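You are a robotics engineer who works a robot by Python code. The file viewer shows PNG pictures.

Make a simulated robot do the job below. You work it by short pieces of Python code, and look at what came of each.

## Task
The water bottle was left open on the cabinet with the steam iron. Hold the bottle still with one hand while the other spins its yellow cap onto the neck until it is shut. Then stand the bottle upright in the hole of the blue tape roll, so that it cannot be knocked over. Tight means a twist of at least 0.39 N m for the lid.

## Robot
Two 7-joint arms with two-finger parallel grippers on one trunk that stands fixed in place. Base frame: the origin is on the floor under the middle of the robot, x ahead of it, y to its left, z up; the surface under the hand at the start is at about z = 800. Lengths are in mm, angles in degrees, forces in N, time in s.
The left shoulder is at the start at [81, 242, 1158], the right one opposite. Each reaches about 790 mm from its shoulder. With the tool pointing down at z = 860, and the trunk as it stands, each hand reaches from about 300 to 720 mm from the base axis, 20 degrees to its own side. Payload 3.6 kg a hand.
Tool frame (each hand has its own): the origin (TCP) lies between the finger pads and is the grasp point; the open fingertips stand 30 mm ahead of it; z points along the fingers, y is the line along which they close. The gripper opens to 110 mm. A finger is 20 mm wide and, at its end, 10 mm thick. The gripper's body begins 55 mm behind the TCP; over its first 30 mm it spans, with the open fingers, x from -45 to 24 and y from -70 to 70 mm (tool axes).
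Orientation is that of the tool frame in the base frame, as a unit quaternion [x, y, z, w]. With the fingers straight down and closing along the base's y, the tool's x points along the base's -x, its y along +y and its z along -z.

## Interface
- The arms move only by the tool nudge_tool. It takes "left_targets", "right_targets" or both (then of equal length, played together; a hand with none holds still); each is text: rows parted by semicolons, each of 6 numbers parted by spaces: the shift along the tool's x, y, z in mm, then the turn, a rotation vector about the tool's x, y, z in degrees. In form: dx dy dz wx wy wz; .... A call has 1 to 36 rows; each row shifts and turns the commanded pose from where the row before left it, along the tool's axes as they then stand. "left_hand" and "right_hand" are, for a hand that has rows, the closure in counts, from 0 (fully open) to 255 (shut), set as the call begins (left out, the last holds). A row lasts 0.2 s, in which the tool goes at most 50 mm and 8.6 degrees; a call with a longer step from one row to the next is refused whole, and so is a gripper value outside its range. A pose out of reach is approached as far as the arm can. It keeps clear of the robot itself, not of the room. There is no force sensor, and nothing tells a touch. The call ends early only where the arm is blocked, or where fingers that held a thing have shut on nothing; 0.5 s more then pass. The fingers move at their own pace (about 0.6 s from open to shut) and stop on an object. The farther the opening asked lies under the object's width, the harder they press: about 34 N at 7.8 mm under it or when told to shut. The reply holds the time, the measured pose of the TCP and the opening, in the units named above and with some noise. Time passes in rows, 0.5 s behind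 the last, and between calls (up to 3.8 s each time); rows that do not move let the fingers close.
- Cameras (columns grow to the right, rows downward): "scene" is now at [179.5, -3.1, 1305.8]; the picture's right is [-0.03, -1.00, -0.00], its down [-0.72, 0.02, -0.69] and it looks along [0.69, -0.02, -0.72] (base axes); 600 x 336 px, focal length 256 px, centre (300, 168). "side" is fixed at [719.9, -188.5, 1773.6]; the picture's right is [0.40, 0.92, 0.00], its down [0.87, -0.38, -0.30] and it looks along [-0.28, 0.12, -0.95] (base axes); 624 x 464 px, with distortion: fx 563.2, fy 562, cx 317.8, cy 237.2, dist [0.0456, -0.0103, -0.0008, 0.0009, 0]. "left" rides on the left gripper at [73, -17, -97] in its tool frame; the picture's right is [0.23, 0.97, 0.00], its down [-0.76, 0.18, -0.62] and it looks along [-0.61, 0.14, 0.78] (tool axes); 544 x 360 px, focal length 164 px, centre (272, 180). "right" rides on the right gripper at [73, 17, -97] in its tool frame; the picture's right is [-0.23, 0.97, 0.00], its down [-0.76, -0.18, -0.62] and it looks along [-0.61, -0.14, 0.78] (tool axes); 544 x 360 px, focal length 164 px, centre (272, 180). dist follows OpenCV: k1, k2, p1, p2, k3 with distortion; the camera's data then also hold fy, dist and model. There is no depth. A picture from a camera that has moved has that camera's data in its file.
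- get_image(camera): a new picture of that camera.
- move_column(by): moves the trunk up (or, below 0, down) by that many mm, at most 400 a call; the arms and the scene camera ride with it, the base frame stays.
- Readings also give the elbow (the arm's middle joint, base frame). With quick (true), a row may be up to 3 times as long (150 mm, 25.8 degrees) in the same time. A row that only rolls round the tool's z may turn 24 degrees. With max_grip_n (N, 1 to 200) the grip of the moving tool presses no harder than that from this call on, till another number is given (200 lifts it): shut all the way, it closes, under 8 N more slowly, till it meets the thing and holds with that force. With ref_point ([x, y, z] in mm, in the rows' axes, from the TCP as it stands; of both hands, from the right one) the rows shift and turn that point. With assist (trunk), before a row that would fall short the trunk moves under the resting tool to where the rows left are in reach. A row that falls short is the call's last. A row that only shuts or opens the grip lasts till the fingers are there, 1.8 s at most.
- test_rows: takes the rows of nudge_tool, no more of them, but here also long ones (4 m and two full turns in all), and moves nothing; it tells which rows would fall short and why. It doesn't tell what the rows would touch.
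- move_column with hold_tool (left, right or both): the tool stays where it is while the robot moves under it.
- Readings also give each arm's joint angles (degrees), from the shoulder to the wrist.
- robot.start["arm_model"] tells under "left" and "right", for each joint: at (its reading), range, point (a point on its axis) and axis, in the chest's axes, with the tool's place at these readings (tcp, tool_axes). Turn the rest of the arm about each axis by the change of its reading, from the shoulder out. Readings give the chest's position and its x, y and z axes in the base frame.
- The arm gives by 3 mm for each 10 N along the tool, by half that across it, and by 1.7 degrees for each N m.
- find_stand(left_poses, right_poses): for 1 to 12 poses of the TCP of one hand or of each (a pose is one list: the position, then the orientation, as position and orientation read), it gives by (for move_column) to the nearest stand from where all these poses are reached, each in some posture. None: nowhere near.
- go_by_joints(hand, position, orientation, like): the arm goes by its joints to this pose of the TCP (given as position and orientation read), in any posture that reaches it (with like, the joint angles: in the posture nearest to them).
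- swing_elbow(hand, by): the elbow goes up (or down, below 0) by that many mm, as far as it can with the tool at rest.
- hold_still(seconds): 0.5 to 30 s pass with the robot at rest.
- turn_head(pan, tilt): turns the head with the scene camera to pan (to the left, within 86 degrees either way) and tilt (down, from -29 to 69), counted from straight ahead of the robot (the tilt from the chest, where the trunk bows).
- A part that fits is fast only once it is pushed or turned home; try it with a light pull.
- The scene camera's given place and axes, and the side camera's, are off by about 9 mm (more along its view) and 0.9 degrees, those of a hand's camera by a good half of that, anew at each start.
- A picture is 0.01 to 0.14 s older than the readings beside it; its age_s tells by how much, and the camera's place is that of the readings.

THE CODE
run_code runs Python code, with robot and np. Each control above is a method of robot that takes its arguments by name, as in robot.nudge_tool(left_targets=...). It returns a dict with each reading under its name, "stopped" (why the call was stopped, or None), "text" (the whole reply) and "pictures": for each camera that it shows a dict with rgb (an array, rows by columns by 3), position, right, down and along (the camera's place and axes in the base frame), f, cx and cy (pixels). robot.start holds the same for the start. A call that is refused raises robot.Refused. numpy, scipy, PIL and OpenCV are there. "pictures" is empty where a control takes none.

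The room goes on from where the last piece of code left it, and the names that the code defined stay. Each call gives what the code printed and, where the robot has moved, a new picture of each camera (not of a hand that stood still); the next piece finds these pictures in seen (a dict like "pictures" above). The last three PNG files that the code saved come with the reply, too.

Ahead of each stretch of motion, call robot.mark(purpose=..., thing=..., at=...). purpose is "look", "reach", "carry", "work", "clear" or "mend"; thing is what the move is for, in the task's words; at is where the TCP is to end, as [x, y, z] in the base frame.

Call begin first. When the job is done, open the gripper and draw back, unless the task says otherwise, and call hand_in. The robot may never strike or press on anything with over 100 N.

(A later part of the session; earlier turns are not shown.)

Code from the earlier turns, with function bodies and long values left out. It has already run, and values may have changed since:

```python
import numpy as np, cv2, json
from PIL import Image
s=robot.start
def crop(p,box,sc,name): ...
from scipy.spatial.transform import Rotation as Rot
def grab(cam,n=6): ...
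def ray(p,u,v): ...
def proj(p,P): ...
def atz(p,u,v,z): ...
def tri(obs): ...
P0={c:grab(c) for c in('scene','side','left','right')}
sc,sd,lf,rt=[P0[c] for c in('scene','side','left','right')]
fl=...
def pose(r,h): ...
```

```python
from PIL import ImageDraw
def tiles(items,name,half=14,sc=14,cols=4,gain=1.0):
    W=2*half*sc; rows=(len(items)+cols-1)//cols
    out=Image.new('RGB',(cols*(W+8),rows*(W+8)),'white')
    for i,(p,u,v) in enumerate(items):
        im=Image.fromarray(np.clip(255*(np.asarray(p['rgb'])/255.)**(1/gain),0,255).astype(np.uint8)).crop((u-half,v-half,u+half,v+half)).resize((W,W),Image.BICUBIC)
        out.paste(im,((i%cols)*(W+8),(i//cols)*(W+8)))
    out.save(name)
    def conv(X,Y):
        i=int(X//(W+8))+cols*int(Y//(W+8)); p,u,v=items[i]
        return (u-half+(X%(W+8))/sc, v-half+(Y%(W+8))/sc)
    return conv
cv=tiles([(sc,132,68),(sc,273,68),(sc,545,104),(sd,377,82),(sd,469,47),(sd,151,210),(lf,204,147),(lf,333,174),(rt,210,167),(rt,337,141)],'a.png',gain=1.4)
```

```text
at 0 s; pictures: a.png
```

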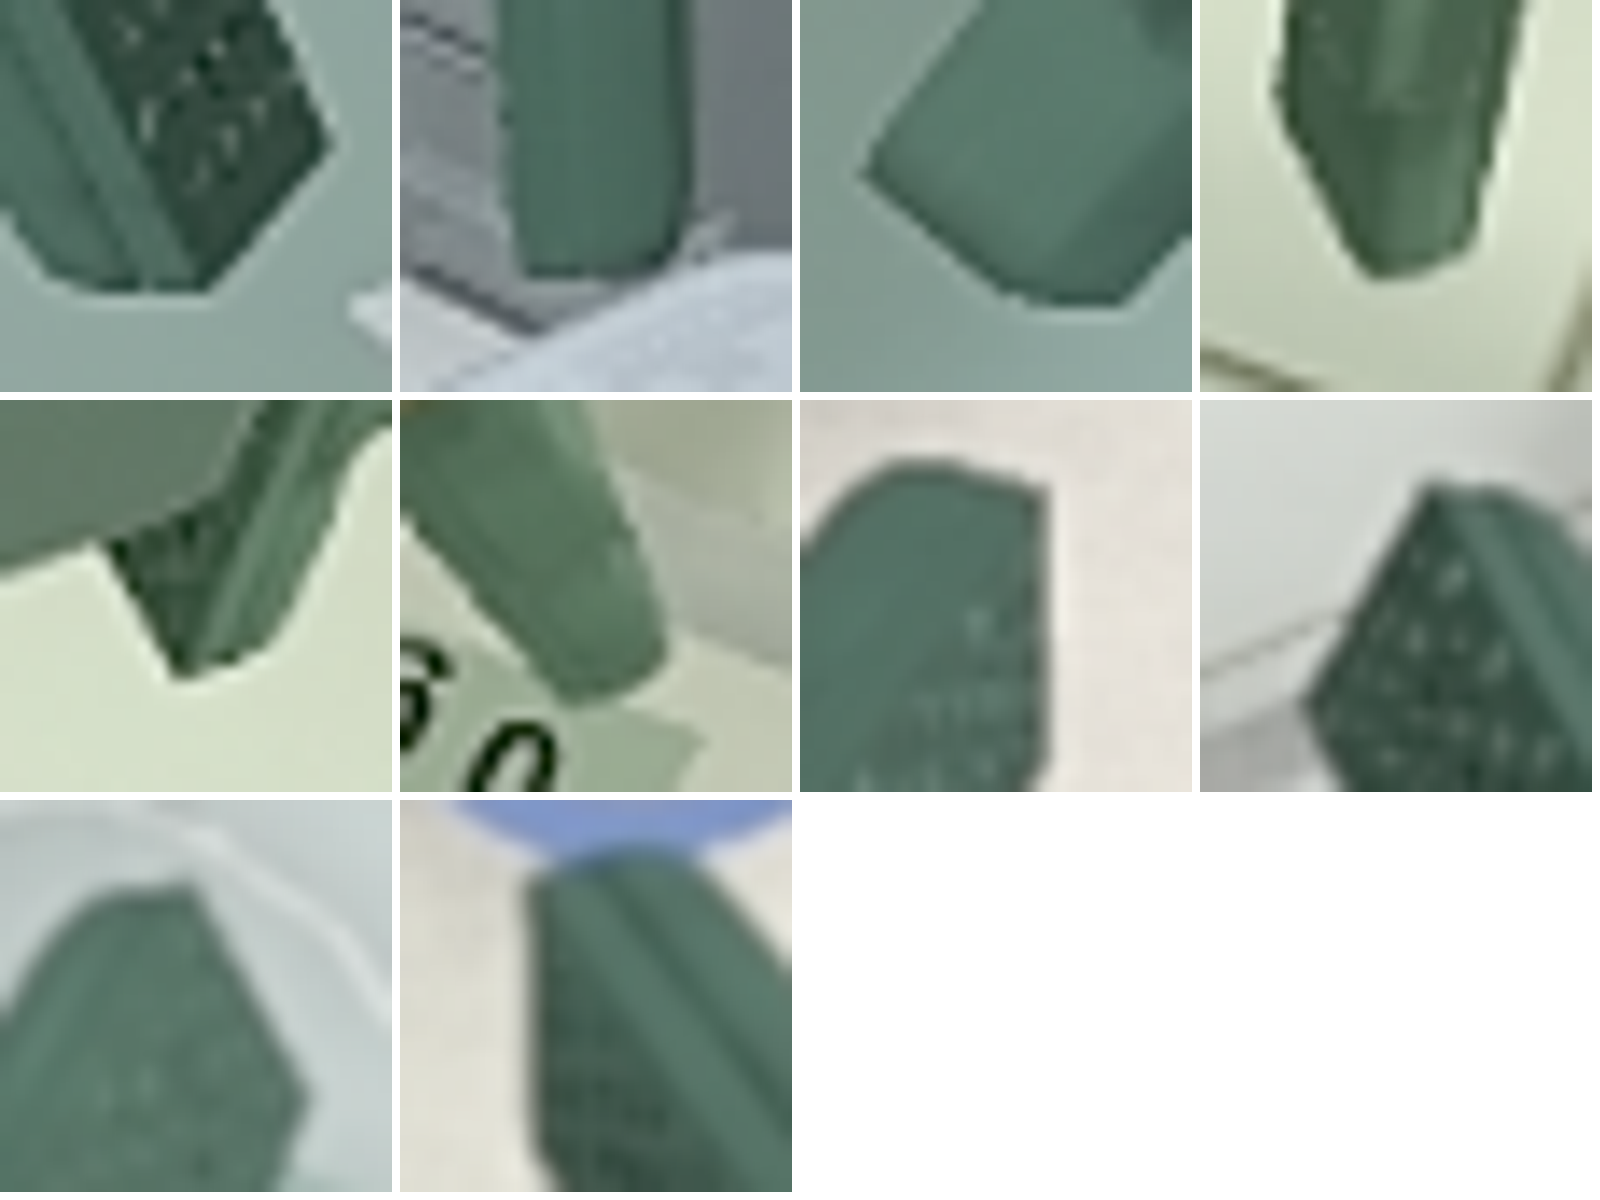

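```python
from scipy.optimize import least_squares
CAMS=['scene','side','left','right']
for c in CAMS: P0[c]['name']=c
def corr(p,x):
    M=np.stack([p['right'],p['down'],p['along']],1); U,_,V=np.linalg.svd(M); M=U@V
    q=dict(p); q['position']=np.array(p['position'])+M@x[:3]
    M2=M@Rot.from_rotvec(np.radians(x[3:6])).as_matrix()
    q['right'],q['down'],q['along']=M2.T; return q
OBS=[] # (pic, name, u,v, sigma)
TOBS=[] # (pic,(p,R), kind, args, u,v,sigma)
def add(p,n,u,v,sg=0.5): OBS.append((p,n,u,v,sg))
for c in fl:
    for u,v in fl[c]:
        X=atz(P0[c],u/3,v/3,0); d=X[:2]-np.array([413,461])
        i=round((d[0]+d[1])/(2*287)); j=round((d[0]-d[1])/(2*287))
        add(P0[c],('tile',i,j),u/3,v/3,0.5)
for p,u,v in [(sc,327.4,133.2),(sd,380.2,415.8),(lf,205.2,179.6)]: add(p,'cap',u,v,0.4)
for p,u,v in [(sc,375.5,201.0),(sd,275.8,291.8),(lf,172.4,107.8),(rt,344.4,108.8)]: add(p,'tape',u,v,0.5)
for p,u,v in [(sc,368.5,87.4),(sd,326.4,378.8)]: add(p,'ring',u,v,0.5)
for p,u,v in [(sc,235+814/5,95+808/5),(sd,155+339/4,230+47/4),(lf,90+358/5,45+50/5),(rt,255+373/5,45+58/5)]: add(p,'bA',u,v,0.8)
for p,u,v in [(sc,235+1091/5,95+390/5),(sd,155+50/4,230+703/4),(lf,90+60/5,45+385/5),(rt,255+51/5,45+556/5)]: add(p,'bB',u,v,0.8)
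for p,u,v in [(sc,235+68/5,95+275/5),(sd,155+1332/4,230+417/4),(lf,90+878/5,45+662/5)]: add(p,'bC',u,v,0.8)
for p,u,v in [(sc,235+412/5,95+52/5),(lf,90+607/5,45+806/5)]: add(p,'bD',u,v,0.8)
for p,u,v in [(sc,429,229),(rt,1542,647)]: add(p,'cabL',u/3,v/3,0.6)
for p,u,v in [(sc,1463,788),(sd,437,800),(rt,767,200)]: add(p,'spot1',u/3,v/3,0.5)
for p,u,v in [(sc,1440,881),(sd,479,688),(rt,805,86)]: add(p,'spot2',u/3,v/3,0.5)
for p,u,v in [(sc,1494,921),(sd,434,668),(rt,767,51)]: add(p,'zero',u/3,v/3,0.5)
for p,u,v in [(sc,938,292),(lf,639,639)]: add(p,'red1',u/3,v/3,0.8)
PL0=pose(s,'left');PR0=pose(s,'right')
def addt(p,ps,kind,args,uv,sg=0.6): TOBS.append((p,ps,kind,args,uv[0],uv[1],sg))
addt(sc,PL0,'tip',(1,55),cv(207,294),0.8);addt(sc,PL0,'tip',(-1,55),cv(335,146),0.8)
addt(sc,PL0,'tip',(1,-55),cv(520,279),0.8);addt(sc,PR0,'tip',(1,55),cv(1124,308),0.8)
addt(sd,PL0,'tip',(-1,-55),cv(1472,250),0.8);addt(sd,PL0,'tip',(-1,55),cv(178,685),0.8);addt(sd,PR0,'tip',(-1,55),cv(572,710),0.8)
addt(lf,PL0,'tip',(1,-55),cv(1048,487));addt(lf,PL0,'tip',(-1,-55),cv(1052,760),0.8)
addt(lf,PL0,'tip',(1,55),cv(1428,478));addt(lf,PL0,'tip',(-1,55),cv(1298,703))
addt(rt,PR0,'tip',(1,-55),cv(192,878));addt(rt,PR0,'tip',(-1,-55),cv(312,1095))
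addt(rt,PR0,'tip',(1,55),cv(526,876));addt(rt,PR0,'tip',(-1,55),cv(528,1145),0.8)
for k,(u,v) in zip([(-1,1),(-1,0),(1,0),(1,1)],[(446,697),(647,722),(1056,772),(1199,789)]): addt(lf,PL0,'screw',k,(u/3,v/3))
for k,(u,v) in zip([(-1,1),(-1,0),(1,0),(1,1)],[(458,724),(586,707),(954,654),(1132,628)]): addt(rt,PR0,'screw',k,(u/3,v/3))
def BA(verbose=True):
    global CORR,PTS,SOL
    names=sorted({o[1] for o in OBS if isinstance(o[1],str)})
    X0=[tri([(o[0],o[2],o[3]) for o in OBS if o[1]==n])[0] for n in names]
    x0=np.concatenate([np.zeros(24),[413,461,406,45],[9,30,16,-58,30,50],np.ravel(X0)])
    def res(x,show=False):
        C={c:x[6*i:6*i+6] for i,c in enumerate(CAMS)}; T=x[24:28]; G=x[28:34]; P=dict(zip(names,x[34:].reshape(-1,3)))
        cache={}
        def cp(p):
            if id(p) not in cache: cache[id(p)]=corr(p,C[p['name']])
            return cache[id(p)]
        r=[]
        a=np.radians(T[3]); e1=np.array([np.cos(a),np.sin(a),0]); e2=np.array([np.sin(a),-np.cos(a),0])
        for p,n,u,v,sg in OBS:
            X=P[n] if isinstance(n,str) else np.array([T[0],T[1],0])+T[2]*(n[1]*e1+n[2]*e2)
            e=proj(cp(p),X)[0]-[u,v]; r+=list(e/sg)
            if show and np.abs(e/sg).max()>1.5: print(p['name'],n,e.round(2))
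        for p,(t,R),k,ar,u,v,sg in TOBS:
            L=[ar[0]*G[0],ar[1],G[1]] if k=='tip' else [G[2],ar[0]*G[4+ar[1]],G[3]]
            e=proj(cp(p),t+R.apply(L))[0]-[u,v]; r+=list(e/sg)
            if show and np.abs(e/sg).max()>1.5: print(p['name'],k,ar,e.round(2))
        for c in CAMS:
            k=1 if c in('scene','side') else 0.6
            r+=list(C[c]/(k*np.array([6,6,10,.6,.6,.6])))
        r+=[(G[1]-30)/0.7]
        r+=[(P[b][2]-P['bA'][2])/0.5 for b in('bB','bC','bD')]
        return np.array(r)
    SOL=least_squares(res,x0,x_scale='jac'); x=SOL.x
    sig=np.sqrt(np.diag(np.linalg.inv(SOL.jac.T@SOL.jac)))
    CORR={c:x[6*i:6*i+6] for i,c in enumerate(CAMS)}; PTS=dict(zip(names,x[34:].reshape(-1,3)))
    if verbose:
        res(x,True); print('rms',np.sqrt(np.mean(SOL.fun**2)))
        for c in CAMS: print(c,CORR[c].round(2))
        print(x[24:34].round(2))
        for n,sg in zip(names,sig[34:].reshape(-1,3)): print(n,PTS[n].round(1),sg.round(1))
BA()
def C(p): return corr(p,CORR[p['name']])
```

```text
scene ('tile', 2, 0) [0.9  0.05]
left ('tile', 0, 0) [-0.28  0.78]
left ('tile', 1, 1) [ 1.35 -1.04]
rms 0.6201183387928828
scene [-7.89 -2.19 10.84 -1.    0.38 -0.32]
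side [-2.87  1.87 -0.46 -0.19  0.04 -0.57]
left [-0.72 -4.83  1.23  0.36  0.05 -0.04]
right [ 2.24  1.67 -3.23 -0.44 -0.16  0.27]
[406.67 456.54 399.99  45.06   9.31  29.87  22.95 -62.81  24.74  45.07]
bA [ 398.3 -201.9  808.9] [1.1 0.9 1.7]
bB [ 613.9 -408.8  809. ] [1.4 1.3 1.7]
bC [715.1 127.2 808.9] [1.7 1.4 1.7]
bD [929.2 -81.8 808.9] [4.6 2.4 1.7]
cabL [1176.4  596.9  792. ] [9.1 7.4 5. ]
cap [763.1 -98.  825.2] [1.3 0.9 1.8]
red1 [954.7 -68.  824.5] [27.7  4.4 18.8]
ring [ 685.7 -162.  1014.6] [1.  0.8 1.5]
spot1 [ 378.  -368.6  816.2] [1.  0.9 1.9]
spot2 [ 323.  -324.6  817.1] [0.9 0.8 1.9]
tape [ 512.4 -177.   837.3] [1.  0.7 1.6]
zero [ 301.  -344.8  817.1] [1.  0.9 1.9]
at 0 s; pictures: none, as the robot has not moved
```

```python
def circ(c,r,n=60):
    a=np.linspace(0,2*np.pi,n); return np.array(c)+np.stack([r*np.cos(a),r*np.sin(a),0*a],1)
def overlay(p,box,scl,curves,name,gain=1.0):
    q=C(p)
    im=Image.fromarray(np.clip(255*(np.asarray(p['rgb'])/255.)**(1/gain),0,255).astype(np.uint8)).crop(box); im=im.resize((im.width*scl,im.height*scl),Image.BICUBIC)
    d=ImageDraw.Draw(im)
    for cu in curves:
        uv=(proj(q,cu)-box[:2])*scl
        for u,v in uv: d.ellipse([u-1,v-1,u+1,v+1],fill=(255,0,0))
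    im.save(name)
b=PTS['ring'][:2];c_=PTS['cap'][:2];t_=PTS['tape'][:2]
cur=[circ([*b,1014.6],16.5),circ([*b,1030],13),circ([*b,812],32),circ([*b,950],32),circ([*b,890],32),circ([*c_,824],16),circ([*c_,809],16),circ([*t_,836],57),circ([*t_,836],38),circ([*t_,809],38),circ([*t_,809],57)]
overlay(sc,(315,70,385,170),12,cur,'a.png');overlay(sd,(230,250,400,435),6,cur,'b.png');overlay(sc,(340,170,410,235),12,cur,'c.png')
q=C(sc)
for n,(u,v),z in [('iron tray near R',(1166,410),800),('tray L',(938,296),800),('wall',(1798,590),800),('wall2',(915,203),800),('handleR',(1210,310),870),('box',(825,300),860)]:
    print(n,atz(q,u/3,v/3,z).round(0))
```

```text
iron tray near R [ 773. -287.  800.]
tray L [986. -72. 800.]
wall [ 537. -743.  800.]
wall2 [1223.  -56.  800.]
handleR [ 844. -332.  870.]
box [885.  55. 860.]
at 0 s; pictures: a.png, b.png, c.png
```

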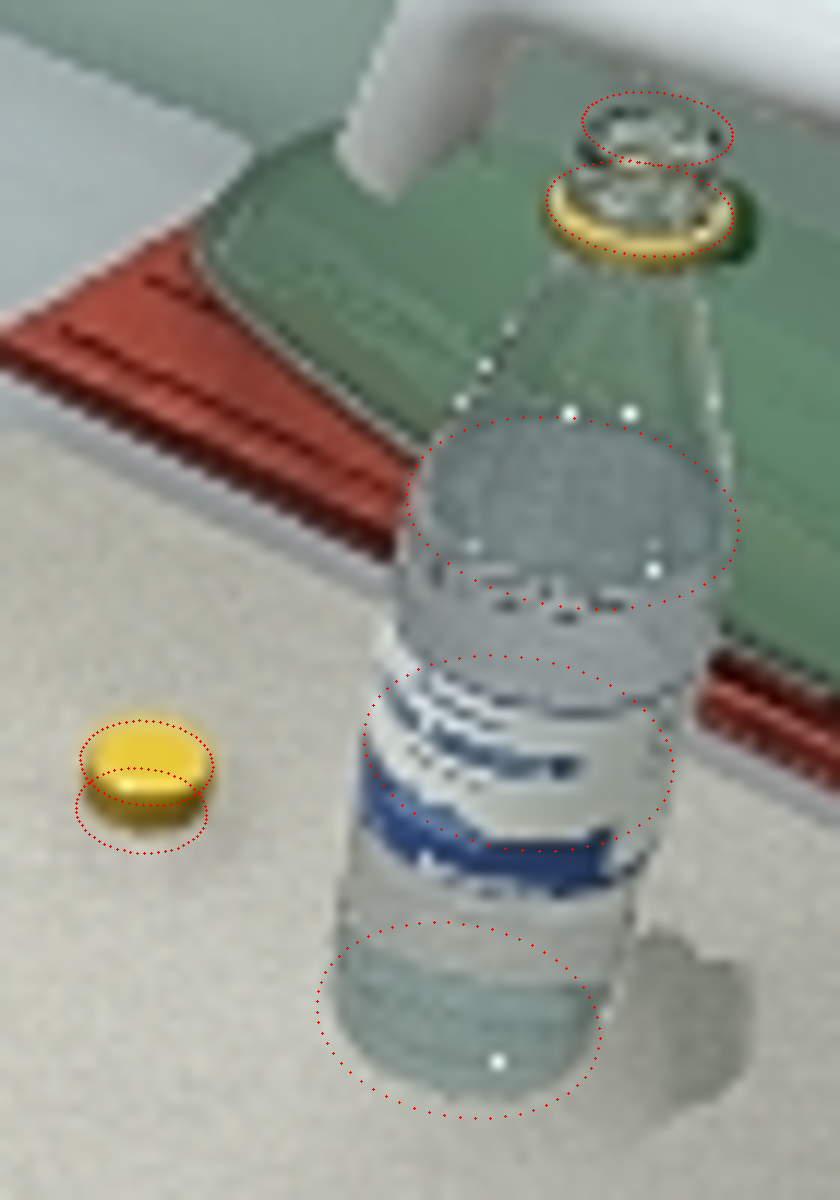

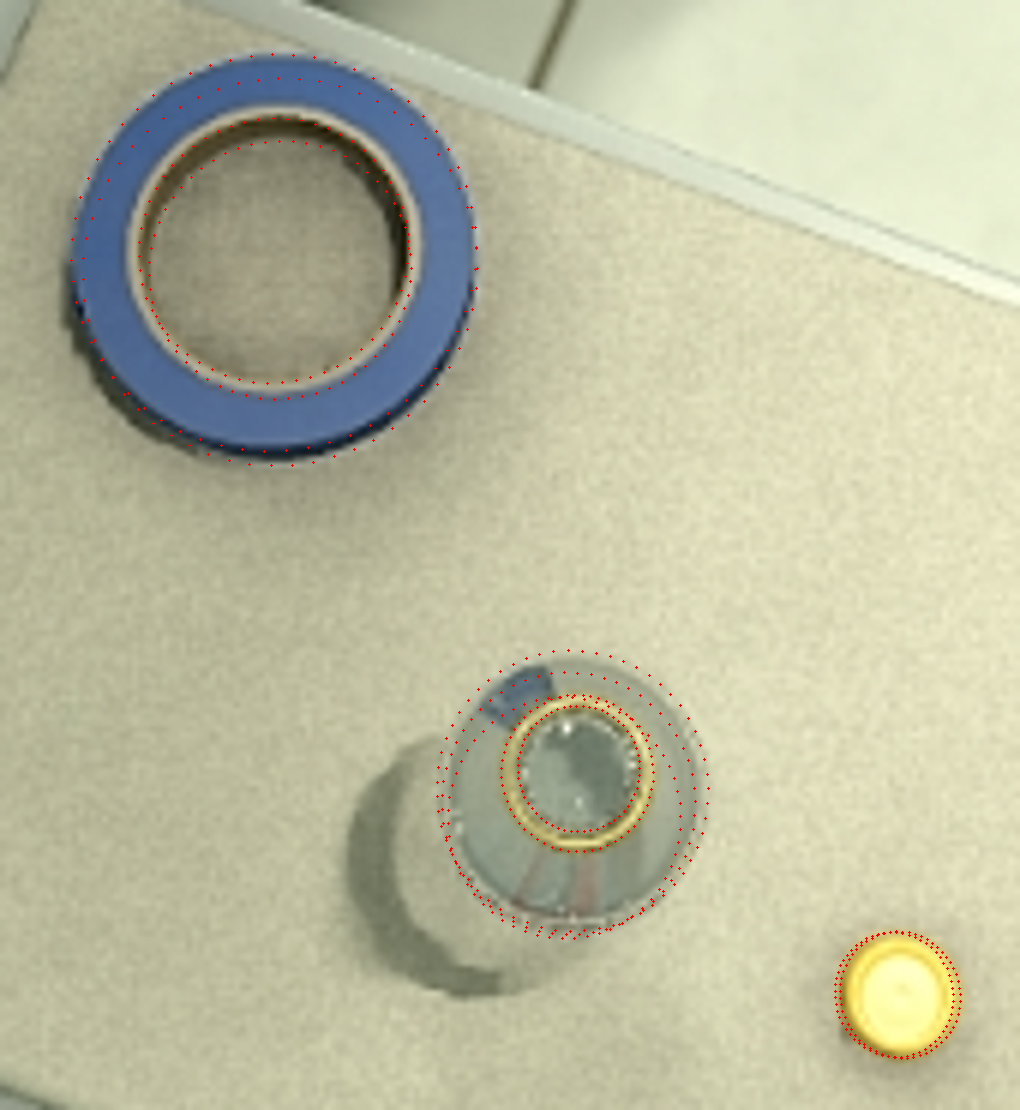

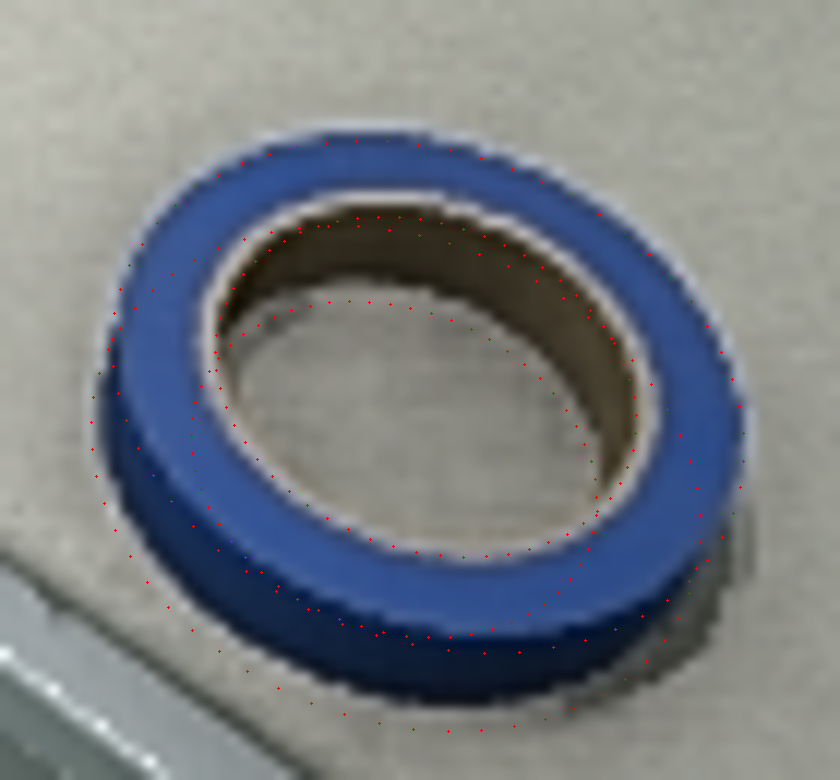

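```python
def Rdown(yaw,tilt=0,tdir=0):
    # tool down, yaw about base z; tilt leans the fingers toward base direction tdir
    R=Rot.from_euler('z',yaw,degrees=True)*Rot.from_quat([0,1,0,0])
    ax=np.array([np.sin(np.radians(tdir)),-np.cos(np.radians(tdir)),0])
    return Rot.from_rotvec(ax*np.radians(tilt))*R
def Rside(az,pitch=0,up=1):
    a=np.radians(az);p=np.radians(pitch)
    z=np.array([np.cos(a)*np.cos(p),np.sin(a)*np.cos(p),-np.sin(p)])
    x=up*np.array([np.cos(a)*np.sin(p),np.sin(a)*np.sin(p),np.cos(p)])
    return Rot.from_matrix(np.stack([x,np.cross(z,x),z],1))
def P7(p,R): return [float(v) for v in p]+[float(v) for v in R.as_quat()]
def fs(**k):
    try:
        r=robot.find_stand(**k); return r['text']
    except robot.Refused as e: return 'refused '+str(e)
for tilt in(0,15,30,45):
    print('L cap',tilt,fs(left_poses=[P7([763,-98,845],Rdown(-30,tilt,-30))]))
    print('R cap',tilt,fs(right_poses=[P7([763,-98,845],Rdown(10,tilt,10))]))
print('L neck',fs(left_poses=[P7([686,-162,1070],Rdown(-30))]))
print('R neck',fs(right_poses=[P7([686,-162,1070],Rdown(0))]))
for az in(0,30,60,90):
    print('R bottle',az,fs(right_poses=[P7([686,-162,890],Rside(az,15))]))
for az in(-30,-60):
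    print('L bottle',az,fs(left_poses=[P7([686,-162,890],Rside(az,15))]))
```

```text
L cap 0 by: None
R cap 0 by: None
L cap 15 by: None
R cap 15 by: -200.0
L cap 30 by: None
R cap 30 by: -200.0
L cap 45 by: -200.0
R cap 45 by: -200.0
L neck by: None
R neck by: None
R bottle 0 by: 0.0
R bottle 30 by: -100.0
R bottle 60 by: -200.0
R bottle 90 by: -200.0
L bottle -30 by: -200.0
L bottle -60 by: -200.0
at 0 s; pictures: scene, side
```

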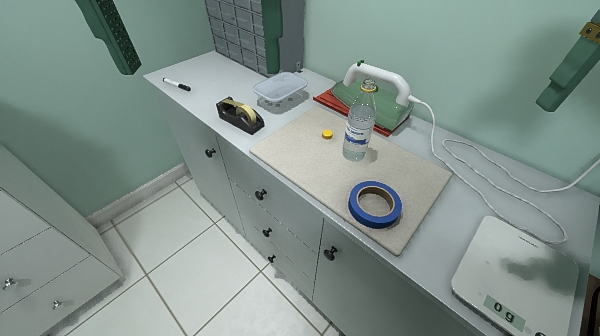

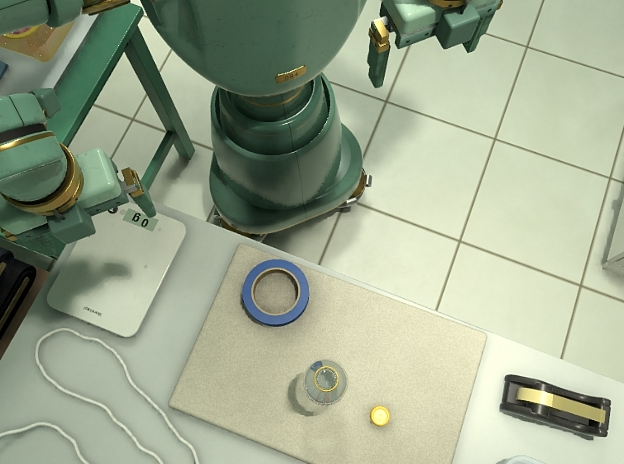

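```python
import time
AM=s['arm_model']
def fk(h,q,allp=False):
    m=AM[h]; R=np.eye(3); t=np.zeros(3); pts=[]; axs=[]
    for i in range(7):
        a=np.array(m['axis'][i]); a=a/np.linalg.norm(a); p=np.array(m['point'][i])
        pts.append(R@p+t); axs.append(R@a)
        Ri=Rot.from_rotvec(a*np.radians(q[i]-m['at'][i])).as_matrix()
        t=t+R@(p-Ri@p); R=R@Ri
    T=R@np.array(m['tcp'])+t; RT=R@np.array(m['tool_axes']).T
    return (T,RT,np.array(pts),np.array(axs)) if allp else (T,RT)
for h in AM:
    T,RT,pts,axs=fk(h,[0]*7,True); print(h,T.round(1),RT.round(2),pts.round(1),axs.round(2),sep='\n')
t0=time.time()
for z in(760,845,950,1050):
    out=[]
    for x in range(600,820,20):
        out.append((x,fs(right_poses=[P7([x,-242,z],Rdown(0))])[4:]))
    print(z,out)
print(time.time()-t0)
```

```text
left
[  19.7  241.9 -789.6]
[[-1. -0.  0.]
 [-0.  1.  0.]
 [-0.  0. -1.]]
[[ 1.940e+01  1.738e+02  2.000e-01]
 [ 1.940e+01  2.419e+02  2.000e-01]
 [ 1.950e+01  2.419e+02 -9.330e+01]
 [ 4.880e+01  2.419e+02 -3.117e+02]
 [ 1.960e+01  2.418e+02 -4.039e+02]
 [ 1.970e+01  2.419e+02 -5.996e+02]
 [ 1.970e+01  2.419e+02 -6.546e+02]]
[[ 0.   -1.    0.  ]
 [ 1.    0.    0.  ]
 [-0.    0.    1.  ]
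 [ 0.   -1.    0.  ]
 [-0.    0.    1.  ]
 [-0.   -0.87  0.5 ]
 [-0.   -0.    1.  ]]
right
[  19.8 -241.8 -789.8]
[[-1. -0.  0.]
 [-0.  1. -0.]
 [-0. -0. -1.]]
[[ 1.940e+01 -1.735e+02  2.000e-01]
 [ 1.940e+01 -2.416e+02  2.000e-01]
 [ 1.950e+01 -2.416e+02 -9.330e+01]
 [ 4.870e+01 -2.417e+02 -3.118e+02]
 [ 1.960e+01 -2.417e+02 -4.040e+02]
 [ 1.960e+01 -2.417e+02 -5.998e+02]
 [ 1.970e+01 -2.418e+02 -6.548e+02]]
[[ 0.   -1.    0.  ]
 [-1.   -0.   -0.  ]
 [ 0.   -0.   -1.  ]
 [ 0.   -1.    0.  ]
 [ 0.   -0.   -1.  ]
 [ 0.   -0.87 -0.5 ]
 [ 0.   -0.   -1.  ]]
760 [(600, '-200.0'), (620, '-200.0'), (640, '-200.0'), (660, '-200.0'), (680, '-200.0'), (700, '-200.0'), (720, '-200.0'), (740, 'None'), (760, 'None'), (780, 'None'), (800, 'None')]
845 [(600, '-100.0'), (620, '-200.0'), (640, '-200.0'), (660, '-200.0'), (680, '-200.0'), (700, '-200.0'), (720, '-200.0'), (740, 'None'), (760, 'None'), (780, 'None'), (800, 'None')]
950 [(600, '-100.0'), (620, '-200.0'), (640, '-200.0'), (660, '-200.0'), (680, '-200.0'), (700, '-200.0'), (720, 'None'), (740, 'None'), (760, 'None'), (780, 'None'), (800, 'None')]
1050 [(600, '-100.0'), (620, '-100.0'), (640, '-100.0'), (660, '-100.0'), (680, 'None'), (700, 'None'), (720, 'None'), (740, 'None'), (760, 'None'), (780, 'None'), (800, 'None')]
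6.4298317432403564
at 0 s; pictures: scene, side
```

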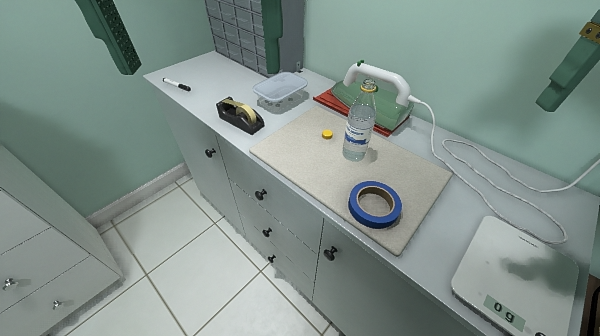

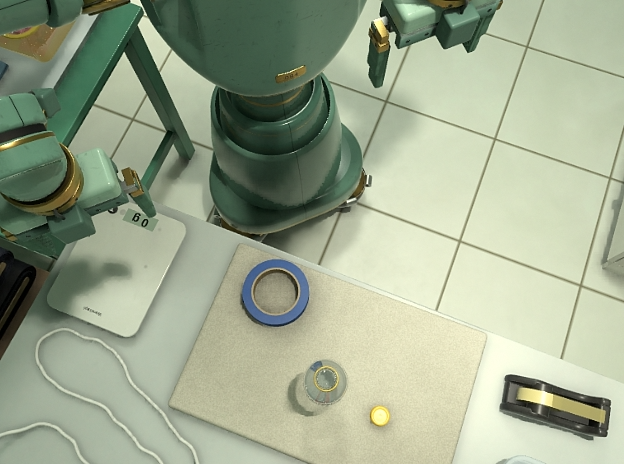

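```python
def by(p,R,h='right'):
    return robot.find_stand(**{h+'_poses':[P7(p,R)]}).get('by')
# wrist-centre probing with a horizontal tool
res={}
for wz in(500,600,700,800,900,1000,1100,1200,1300,1400):
    row=[];last='x'
    for wx in range(300,780,10):
        b_=by([wx+190*np.cos(np.radians(30)),-242,wz-95],Rside(0,30))
        if b_!=last: row.append((wx,b_)); last=b_
    print(wz,row)
def rel(p0,R0,p1,R1):
    return np.concatenate([R0.inv().apply(np.array(p1)-p0),np.degrees((R0.inv()*R1).as_rotvec())])
def txt(rows): return '; '.join(' '.join('%.3f'%v for v in r) for r in rows)
for tilt in (0,5,10):
    print(robot.test_rows(right_targets=txt([rel(*PR0,[763,-98,845],Rdown(10,tilt,10))]))['text'])
```

```text
500 [(300, -200.0), (520, None)]
600 [(300, -200.0), (620, None)]
700 [(300, -100.0), (460, -200.0), (690, None)]
800 [(300, 0.0), (420, -100.0), (540, -200.0), (720, None)]
900 [(300, 0.0), (500, -100.0), (590, -200.0), (740, None)]
1000 [(300, 0.0), (550, -100.0), (610, -200.0), (740, None)]
1100 [(300, 100.0), (320, 0.0), (570, -100.0), (610, -200.0), (730, None)]
1200 [(300, 100.0), (320, 0.0), (570, -100.0), (640, -200.0), (690, None)]
1300 [(300, 0.0), (640, None)]
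1400 [(300, 0.0), (510, 100.0), (610, None)]
right hand would fall short: row 1 (row 1: the arm is stretched; short by 132.0 mm and 3.0 degrees; the last pose is in reach with the trunk moved by -250.0 mm; with assist the robot looks for a place from which the rows are in reach)
right hand would fall short: row 1 (row 1: the arm is stretched; short by 114.0 mm and 2.0 degrees; the last pose is in reach with the trunk moved by -200.0 mm; with assist the robot looks for a place from which the rows are in reach)
right hand would fall short: row 1 (row 1: the arm is stretched; short by 96.0 mm and 2.0 degrees; the last pose is in reach with the trunk moved by -150.0 mm; with assist the robot looks for a place from which the rows are in reach)
at 0 s; pictures: scene, side
```

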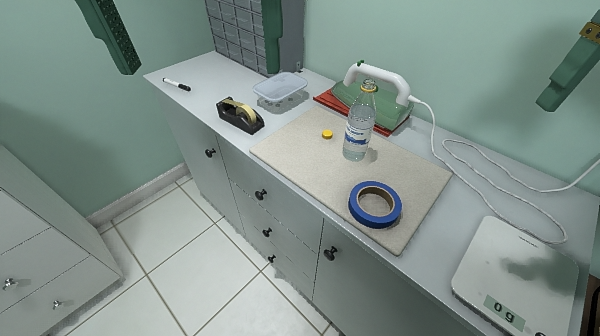

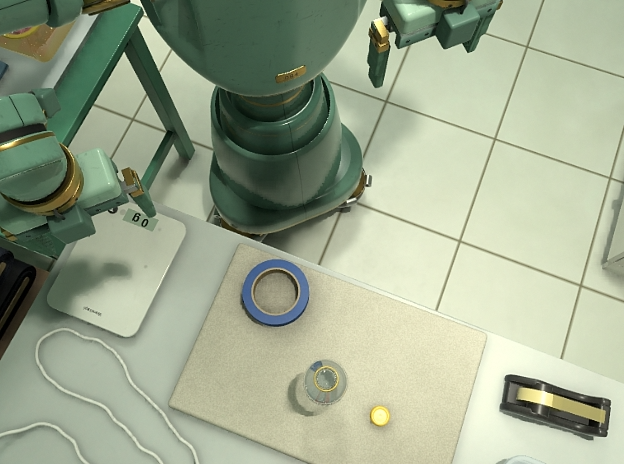

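```python
import re
for tilt in (0,10,20,30):
    print(tilt,robot.test_rows(left_targets=txt([rel(*PL0,[763,-98,845],Rdown(-30,tilt,-30))]))['text'])
for wz in(750,900,1035,1200,1300):
    row=[];last='x'
    for x in range(620,860,10):
        t=robot.test_rows(right_targets=txt([rel(*PR0,[x,-242,wz-190],Rdown(0))]))['text']
        m=re.search(r'moved by (-?[\d.]+)',t); b_=m.group(1) if m else ('short' if 'short' in t else 'ok')
        if b_!=last: row.append((x,b_)); last=b_
    print(wz,row)
```

```text
0 left hand would fall short: row 1 (row 1: joint 7 at its end (1 is at the shoulder); short by 291.0 mm and 16.0 degrees; no clear posture reaches the last pose from here; with assist the robot looks for a place from which the rows are in reach)
10 left hand would fall short: row 1 (row 1: joint 7 at its end (1 is at the shoulder); short by 249.0 mm and 14.0 degrees; no clear posture reaches the last pose from here; with assist the robot looks for a place from which the rows are in reach)
20 left hand would fall short: row 1 (row 1: joint 7 at its end (1 is at the shoulder); short by 196.0 mm and 13.0 degrees; no clear posture reaches the last pose from here; with assist the robot looks for a place from which the rows are in reach)
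30 left hand would fall short: row 1 (row 1: joint 7 at its end (1 is at the shoulder); short by 143.0 mm and 11.0 degrees; the last pose is in reach with the trunk moved by -200.0 mm; with assist the robot looks for a place from which the rows are in reach)
750 [(620, '-150.0'), (650, '-200.0'), (700, '-250.0'), (780, 'short')]
900 [(620, 'ok'), (630, '-100.0'), (670, '-150.0'), (700, '-200.0'), (730, '-250.0'), (760, '-200.0'), (780, '-250.0'), (800, 'short')]
1035 [(620, 'ok'), (680, '-100.0'), (690, '-150.0'), (710, '-200.0'), (730, '-250.0'), (740, '-150.0'), (750, '-200.0'), (770, '-250.0'), (790, 'short')]
1200 [(620, 'ok'), (690, '-50.0'), (700, '-100.0'), (710, '-150.0'), (720, 'short')]
1300 [(620, 'ok'), (680, 'short')]
at 0 s; pictures: scene, side
```

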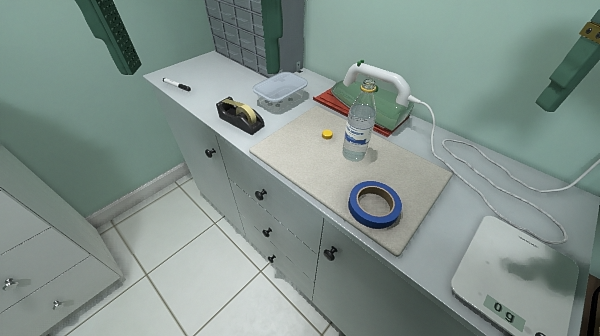

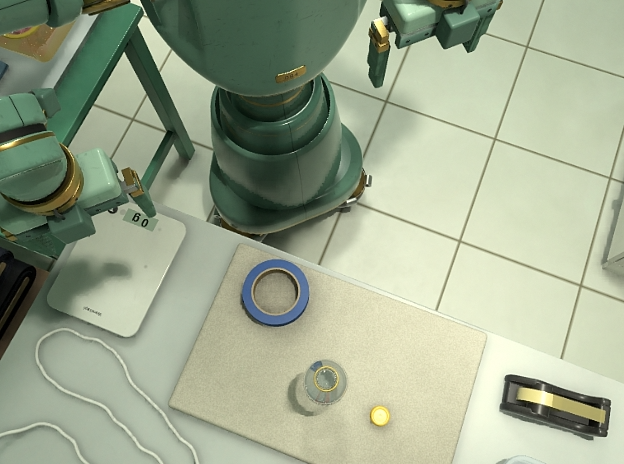

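```python
print(robot.test_rows(right_targets='0 0 10 0 0 0'))
def chest_est(by_):
    p=np.radians(9.91-by_*0.080); return np.array([362.6*np.sin(p),-0.3,1161.4+by_]),Rot.from_rotvec([0,p,0]).as_matrix()
def chest_of(r): return np.array(r['chest position']),np.array(r['chest axes']).T
RNG=np.array(AM['left']['range'])
def ik(h,q0,p,R,ch,it=60,null=0.0):
    pc=ch[1].T@(np.array(p)-ch[0]); Rc=ch[1].T@R.as_matrix(); q=np.array(q0,float)
    for k in range(it):
        T,RT,pts,axs=fk(h,q,True)
        e=np.concatenate([(pc-T)/300,Rot.from_matrix(Rc@RT.T).as_rotvec()])
        if np.linalg.norm(e)<2e-4 and (k>2 or not null): break
        J=np.vstack([np.cross(axs,T-pts).T/300,axs.T])
        w=np.ones(7)
        for _ in range(3):
            Jw=J*w; dq=w*(Jw.T@np.linalg.solve(Jw@Jw.T+1e-4*np.eye(6),e))
            bad=((q>=RNG[:,1]-1e-6)&(dq>0))|((q<=RNG[:,0]+1e-6)&(dq<0))
            if not bad.any(): break
            w[bad]=0
        if null and k<3:
            u=(q-RNG.mean(1))/(np.ptp(RNG,axis=1)/2); n=np.linalg.svd(J)[2][-1]; dq=dq-null*n*(n@(u**5))
        m=np.abs(dq).max(); dq*=min(1,0.25/max(m,1e-9))
        q=np.clip(q+np.degrees(dq),RNG[:,0],RNG[:,1])
    T,RT,pts,axs=fk(h,q,True)
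    return q,np.linalg.norm(pc-T)+np.degrees(Rot.from_matrix(Rc@RT.T).magnitude()),ch[0]+pts@ch[1].T
def sols(h,p,R,ch,n=40,seed=0):
    rg=np.random.default_rng(seed); out=[]
    for i in range(n):
        q,e,pts=ik(h,rg.uniform(RNG[:,0],RNG[:,1]),p,R,ch)
        if e<0.5: out.append((q,pts[3]))
    out.sort(key=lambda o:(np.sign(o[0][5]),o[1][2])); return out
np.set_printoptions(suppress=True,linewidth=160)
ch=chest_est(-250); print(ch)
for nm,h,p,R in [('cap','right',[761,-98,845],Rdown(0,4,14)),('neck','right',[610,-40,1050],Rdown(0)),('bottle up','left',[686,-162,920],Rside(-45,0)),('work','left',[610,-40,920],Rside(-60,0)),('tape','left',[512,-177,920],Rside(-75,0))]:
    print(nm)
    for q,e in sols(h,p,R,ch,30): print('  ',q.round(0),e.round(0))
```

```text
{'stopped': None, 'text': 'every row is in reach', 'every row is in reach': '', 'pictures': {}}
(array([180.8065138,  -0.3      , 911.4      ]), array([[ 0.86680973,  0.        ,  0.49863903],
       [ 0.        ,  1.        ,  0.        ],
       [-0.49863903,  0.        ,  0.86680973]]))
cap
   [ 116.   -5.  -29.   40.  104. -161.   97.] [ 508. -201.  906.]
   [ 116.   -5.  -29.   40.  104. -161.   97.] [ 508. -201.  906.]
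   [ 121.    1.  -52.   40.  116. -144.   89.] [ 510. -225.  927.]
   [115. -23.  24.  40.  77. 163. 111.] [ 491. -132.  905.]
   [115. -23.  24.  40.  77. 163. 111.] [ 491. -132.  905.]
   [ 124.    3.  -62.   40. -162.  137.  162.] [ 509. -233.  940.]
   [ 126.    4.  -69.   40. -153.  133.  166.] [ 508. -237.  948.]
neck
   [ 157.    3.  -85.   49. -138.  164.  160.] [ 446. -228. 1093.]
   [ 157.    3.  -85.   49. -138.  164.  160.] [ 446. -228. 1093.]
   [ 164.    2. -101.   49. -109.  146.  172.] [ 427. -226. 1115.]
bottle up
   [  72.  -23.  -30.   96.   27.  -61. -165.] [405. 106. 710.]
   [  72.  -23.  -30.   96.   27.  -61. -165.] [405. 107. 710.]
   [  73.  -21.  -32.   96.   27.  -61. -161.] [413. 117. 711.]
   [ 106.    6.  -71.   96.   21.  -52. -104.] [503. 244. 834.]
   [130.   8. -98.  96.  14. -49. -66.] [507. 256. 951.]
   [ 145.    3. -115.   96.  163.   50.  114.] [ 486.  234. 1025.]
work
   [  81.   20.  -42.  123.   58.  -54. -147.] [444. 332. 731.]
   [  84.   23.  -45.  123.   55.  -50. -144.] [448. 345. 745.]
   [-40. 145.  72. 123. -11. -31. -50.] [455. 400. 984.]
   [ 144.   34. -114.  123.  -16.  -33.  -41.] [ 451.  394. 1005.]
   [-33. 147.  63. 123. -19. -35. -36.] [ 449.  390. 1016.]
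   [ 149.   32. -119.  123.  -20.  -36.  -32.] [ 447.  386. 1024.]
   [  63.  -12.  -16.  123. -164.   88.  -41.] [387. 168. 664.]
   [  63.  -12.  -16.  123. -164.   88.  -41.] [388. 168. 664.]
   [  63.  -12.  -16.  123. -164.   88.  -41.] [387. 168. 664.]
   [  65.   -8.  -19.  123. -161.   84.  -36.] [395. 189. 665.]
   [  69.    3.  -26.  123. -155.   72.  -21.] [416. 247. 677.]
   [  97.   32.  -61.  123. -156.   39.   33.] [460. 386. 809.]
   [ 107.   36.  -72.  123. -164.   33.   50.] [463. 400. 850.]
   [-33. 147.  63. 123. 144.  35. 126.] [ 449.  390. 1016.]
tape
   [  59.  -23.  -36.  119.   60.  -83. -170.] [356. 104. 669.]
   [  59.  -23.  -36.  119.   60.  -83. -170.] [356. 104. 669.]
   [  60.  -23.  -36.  119.   60.  -82. -169.] [358. 106. 669.]
   [  71.  -10.  -44.  119.   57.  -69. -158.] [413. 169. 686.]
   [ 145.   11. -109.  119.  -13.  -39.  -36.] [ 484.  276. 1024.]
   [  64.  -17.  -39.  119. -164.   76.  -28.] [382. 134. 673.]
   [  64.  -17.  -39.  119. -164.   76.  -28.] [382. 134. 673.]
   [  67.  -14.  -41.  119. -163.   73.  -23.] [394. 148. 677.]
   [  97.    9.  -66.  119. -161.   44.   29.] [490. 264. 791.]
   [ 101.   11.  -70.  119. -164.   42.   37.] [496. 272. 810.]
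   [ 102.   11.  -70.  119. -164.   41.   38.] [497. 274. 814.]
   [132.  14. -97. 119. 163.  35. 100.] [501. 290. 962.]
at 0 s; pictures: scene, side
```

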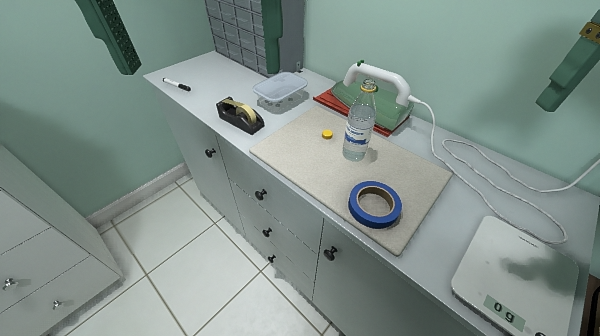

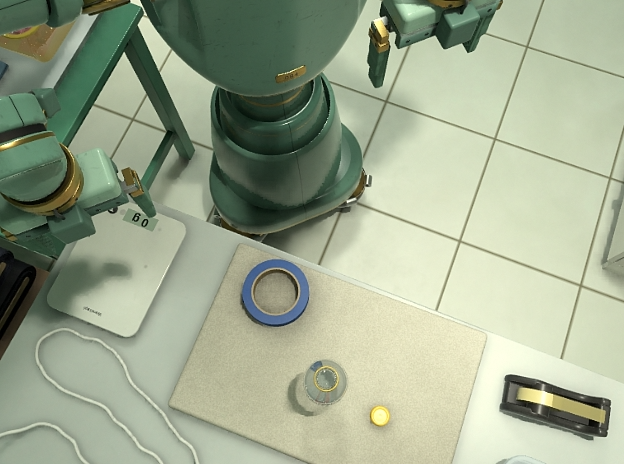

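```python
from scipy.spatial.transform import Slerp
BOT=np.array([685.7,-162.0]); CAP=np.array([763.1,-98.0]); TAPE=np.array([512.4,-177.0])
ch0=chest_of(s)
AZ=-45; ZG=915
RG=Rside(AZ,0); PG=np.array([*BOT,ZG]); PPRE=PG-RG.apply([0,0,125])+[0,0,15]
def line(p0,R0,p1,R1,n,rv=None):
    rv=(R1*R0.inv()).as_rotvec() if rv is None else np.radians(rv)
    return [(np.array(p0)+(np.array(p1)-p0)*t,Rot.from_rotvec(rv*t)*R0) for t in np.linspace(0,1,n+1)[1:]]
def sim(h,q,poses,chs,label,null=0.1,every=4):
    print(label)
    for i,(p,R) in enumerate(poses):
        ch=chs[i] if isinstance(chs,list) else chs
        q,e,pts=ik(h,q,p,R,ch,null=null)
        if i%every==every-1 or i==len(poses)-1 or e>1: print('  ',np.round(p),q.round(0),'err %.1f'%e,'elb',pts[3].round(0))
    return q
qL,e,pts=ik('left',[70,15,-60,80,20,-55,-100],PPRE,RG,ch0); print(qL.round(1),e,pts[3])
q0=np.array(s['left_joint angles'])
for t in np.linspace(0,1,11):
    T,RT,pts,_=fk('left',q0+(qL-q0)*t,True); print((ch0[0]+ch0[1]@T).round(0),(ch0[1]@RT[:,2]).round(2),(ch0[0]+ch0[1]@pts[5]).round(0))
q=sim('left',qL,[(PPRE,RG)]*12,[chest_est(b) for b in np.linspace(0,-265,12)],'L trunk')
q=sim('left',q,line(PPRE,RG,PG,RG,4),chest_est(-265),'L in')
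PA=np.array([615,0,935]);RA=Rside(-48)
q=sim('left',q,line(PG,RG,PA,RA,8),chest_est(-265),'L aside')
q=sim('left',q,[(PA,RA)]*8,[chest_est(b) for b in np.linspace(-265,-100,8)],'L trunk')
PW=np.array([585,-75,915]);RW=Rside(-52)
q=sim('left',q,line(PA,RA,PW,RW,4),chest_est(-100),'L work')
q=sim('left',q,line(PW,RW,[*TAPE,915],Rside(-62),4),chest_est(-100),'L tape')
PWT=np.array([560,-280,940]); RWT=Rdown(100)
q=sim('right',s['right_joint angles'],line(*PR0,PWT,RWT,12),ch0,'R wait')
q=sim('right',q,[(PWT,RWT)]*12,[chest_est(b) for b in np.linspace(0,-265,12)],'R trunk')
q=sim('right',q,line(PWT,RWT,[*CAP,846],Rdown(194),12),chest_est(-265),'R cap')
q=sim('right',q,line(np.array([*CAP,846]),Rdown(194),[650,-150,920],Rdown(215),8),chest_est(-265),'R back')
q=sim('right',q,line(np.array([650,-150,920]),Rdown(215),[650,-150,1085],Rdown(215),8),[chest_est(b) for b in np.linspace(-265,-100,9)[1:]],'R trunk')
q=sim('right',q,line(np.array([650,-150,1085]),Rdown(215),[585,-75,1070],Rdown(235),8),chest_est(-100),'R neck')
print(robot.test_rows(right_targets=txt([rel(*PR0,PWT,RWT)]))['text'])
```

```text
[  50.2   14.4  -63.    85.6  -27.1  -15.2 -104. ] 0.0018504999006881784 [291.4766551  293.79468758 931.72615446]
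[ 403.   79. 1226.] [-0. -0. -1.] [ 404.   79. 1415.]
[ 418.   37. 1191.] [-0.08 -0.19 -0.98] [ 433.   74. 1377.]
[ 426.   -6. 1164.] [-0.17 -0.4  -0.9 ] [ 458.   69. 1335.]
[ 431.  -48. 1145.] [-0.25 -0.59 -0.76] [ 479.   65. 1290.]
[ 440.  -84. 1134.] [-0.29 -0.77 -0.57] [ 495.   62. 1242.]
[ 457. -112. 1126.] [-0.25 -0.9  -0.35] [ 505.   59. 1193.]
[ 482. -128. 1115.] [-0.14 -0.98 -0.14] [ 509.   58. 1141.]
[ 515. -132. 1095.] [ 0.04 -1.    0.03] [ 507.   57. 1088.]
[ 551. -124. 1059.] [ 0.27 -0.95  0.12] [ 499.   58. 1035.]
[ 581. -103. 1004.] [ 0.51 -0.85  0.11] [485.  59. 982.]
[597. -74. 930.] [ 0.71 -0.71 -0.  ] [463.  61. 930.]
L trunk
   [597. -74. 930.] [  66.   21.  -71.  103.   -9.  -34. -101.] err 0.0 elb [355. 327. 899.]
   [597. -74. 930.] [  84.   23.  -71.  119.   12.  -54. -102.] err 0.0 elb [427. 336. 848.]
   [597. -74. 930.] [103.  19. -64. 127.  33. -73. -99.] err 0.0 elb [496. 320. 805.]
L in
   [ 686. -162.  915.] [ 108.    5.  -70.   97.   23.  -54. -104.] err 0.0 elb [511. 244. 823.]
L aside
   [650. -81. 925.] [ 108.   21.  -69.  116.   30.  -57. -102.] err 0.0 elb [499. 329. 829.]
   [615.   0. 935.] [ 109.   38.  -67.  131.   36.  -53. -102.] err 0.0 elb [462. 415. 844.]
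L trunk
   [615   0 935] [  94.   39.  -71.  125.   19.  -42. -103.] err 0.0 elb [419. 415. 873.]
   [615   0 935] [  74.   36.  -72.  110.   -3.  -25. -101.] err 0.0 elb [360. 400. 914.]
L work
   [585. -75. 915.] [  73.   25.  -75.  107.   -7.  -29. -100.] err 0.0 elb [375. 348. 892.]
L tape
   [ 512. -177.  915.] [  74.   12.  -82.  105.   -7.  -32. -100.] err 0.0 elb [392. 277. 887.]
R wait
   [ 472. -322. 1090.] [ 123.   60.  -98.  104.  147. -123.   54.] err 0.0 elb [ 248. -498. 1226.]
   [ 516. -301. 1015.] [ 106.   54.  -90.   97.  133. -116.   16.] err 0.0 elb [ 287. -477. 1180.]
   [ 560. -280.  940.] [  92.   45.  -83.   85.  120. -111.  -24.] err 0.0 elb [ 320. -443. 1129.]
R trunk
   [ 560 -280  940] [ 107.   50.  -84.   95.  133. -120.  -14.] err 0.0 elb [ 339. -463. 1094.]
   [ 560 -280  940] [ 133.   53.  -90.  101.  152. -130.   -3.] err 0.0 elb [ 359. -475. 1056.]
   [ 560 -280  940] [ 170.   50. -117.  101.  164. -121.  -13.] err 1.1 elb [ 343. -464. 1074.]
   [ 560 -280  940] [ 170.   52. -111.  102.  164. -125.   -8.] err 16.7 elb [ 353. -470. 1041.]
R cap
   [ 577. -265.  932.] [ 170.   48. -114.   99.  164. -122.  -19.] err 8.5 elb [ 364. -454. 1052.]
   [ 594. -250.  924.] [ 170.   43. -117.   95.  164. -118.  -30.] err 2.9 elb [ 376. -436. 1063.]
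   [ 628. -219.  909.] [ 157.   38. -103.   87.  161. -125.  -39.] err 0.0 elb [ 422. -412. 1034.]
   [ 695. -159.  877.] [ 141.   24.  -89.   68.  152. -132.  -68.] err 0.0 elb [ 484. -340.  988.]
   [763. -98. 846.] [ 132.   -1.  -75.   28.  134. -136. -113.] err 0.0 elb [ 508. -209.  956.]
R back
   [ 707. -124.  883.] [ 137.   16.  -80.   60.  151. -141. -103.] err 0.0 elb [ 499. -300.  973.]
   [ 650. -150.  920.] [ 146.   26.  -87.   77.  162. -139. -108.] err 0.0 elb [ 469. -353. 1011.]
R trunk
   [ 650. -150. 1002.] [ 139.   21.  -90.   65.  160. -138. -116.] err 0.0 elb [ 442. -327. 1096.]
   [ 650. -150. 1085.] [ 130.   14.  -89.   48.  157. -141. -124.] err 0.0 elb [ 416. -288. 1174.]
R neck
   [ 618. -112. 1078.] [ 130.   15.  -86.   61.  157. -138. -124.] err 0.0 elb [ 416. -297. 1171.]
   [ 585.  -75. 1070.] [ 129.   15.  -85.   70.  157. -135. -126.] err 0.0 elb [ 417. -293. 1171.]
every row is in reach
at 0 s; pictures: scene, side
```

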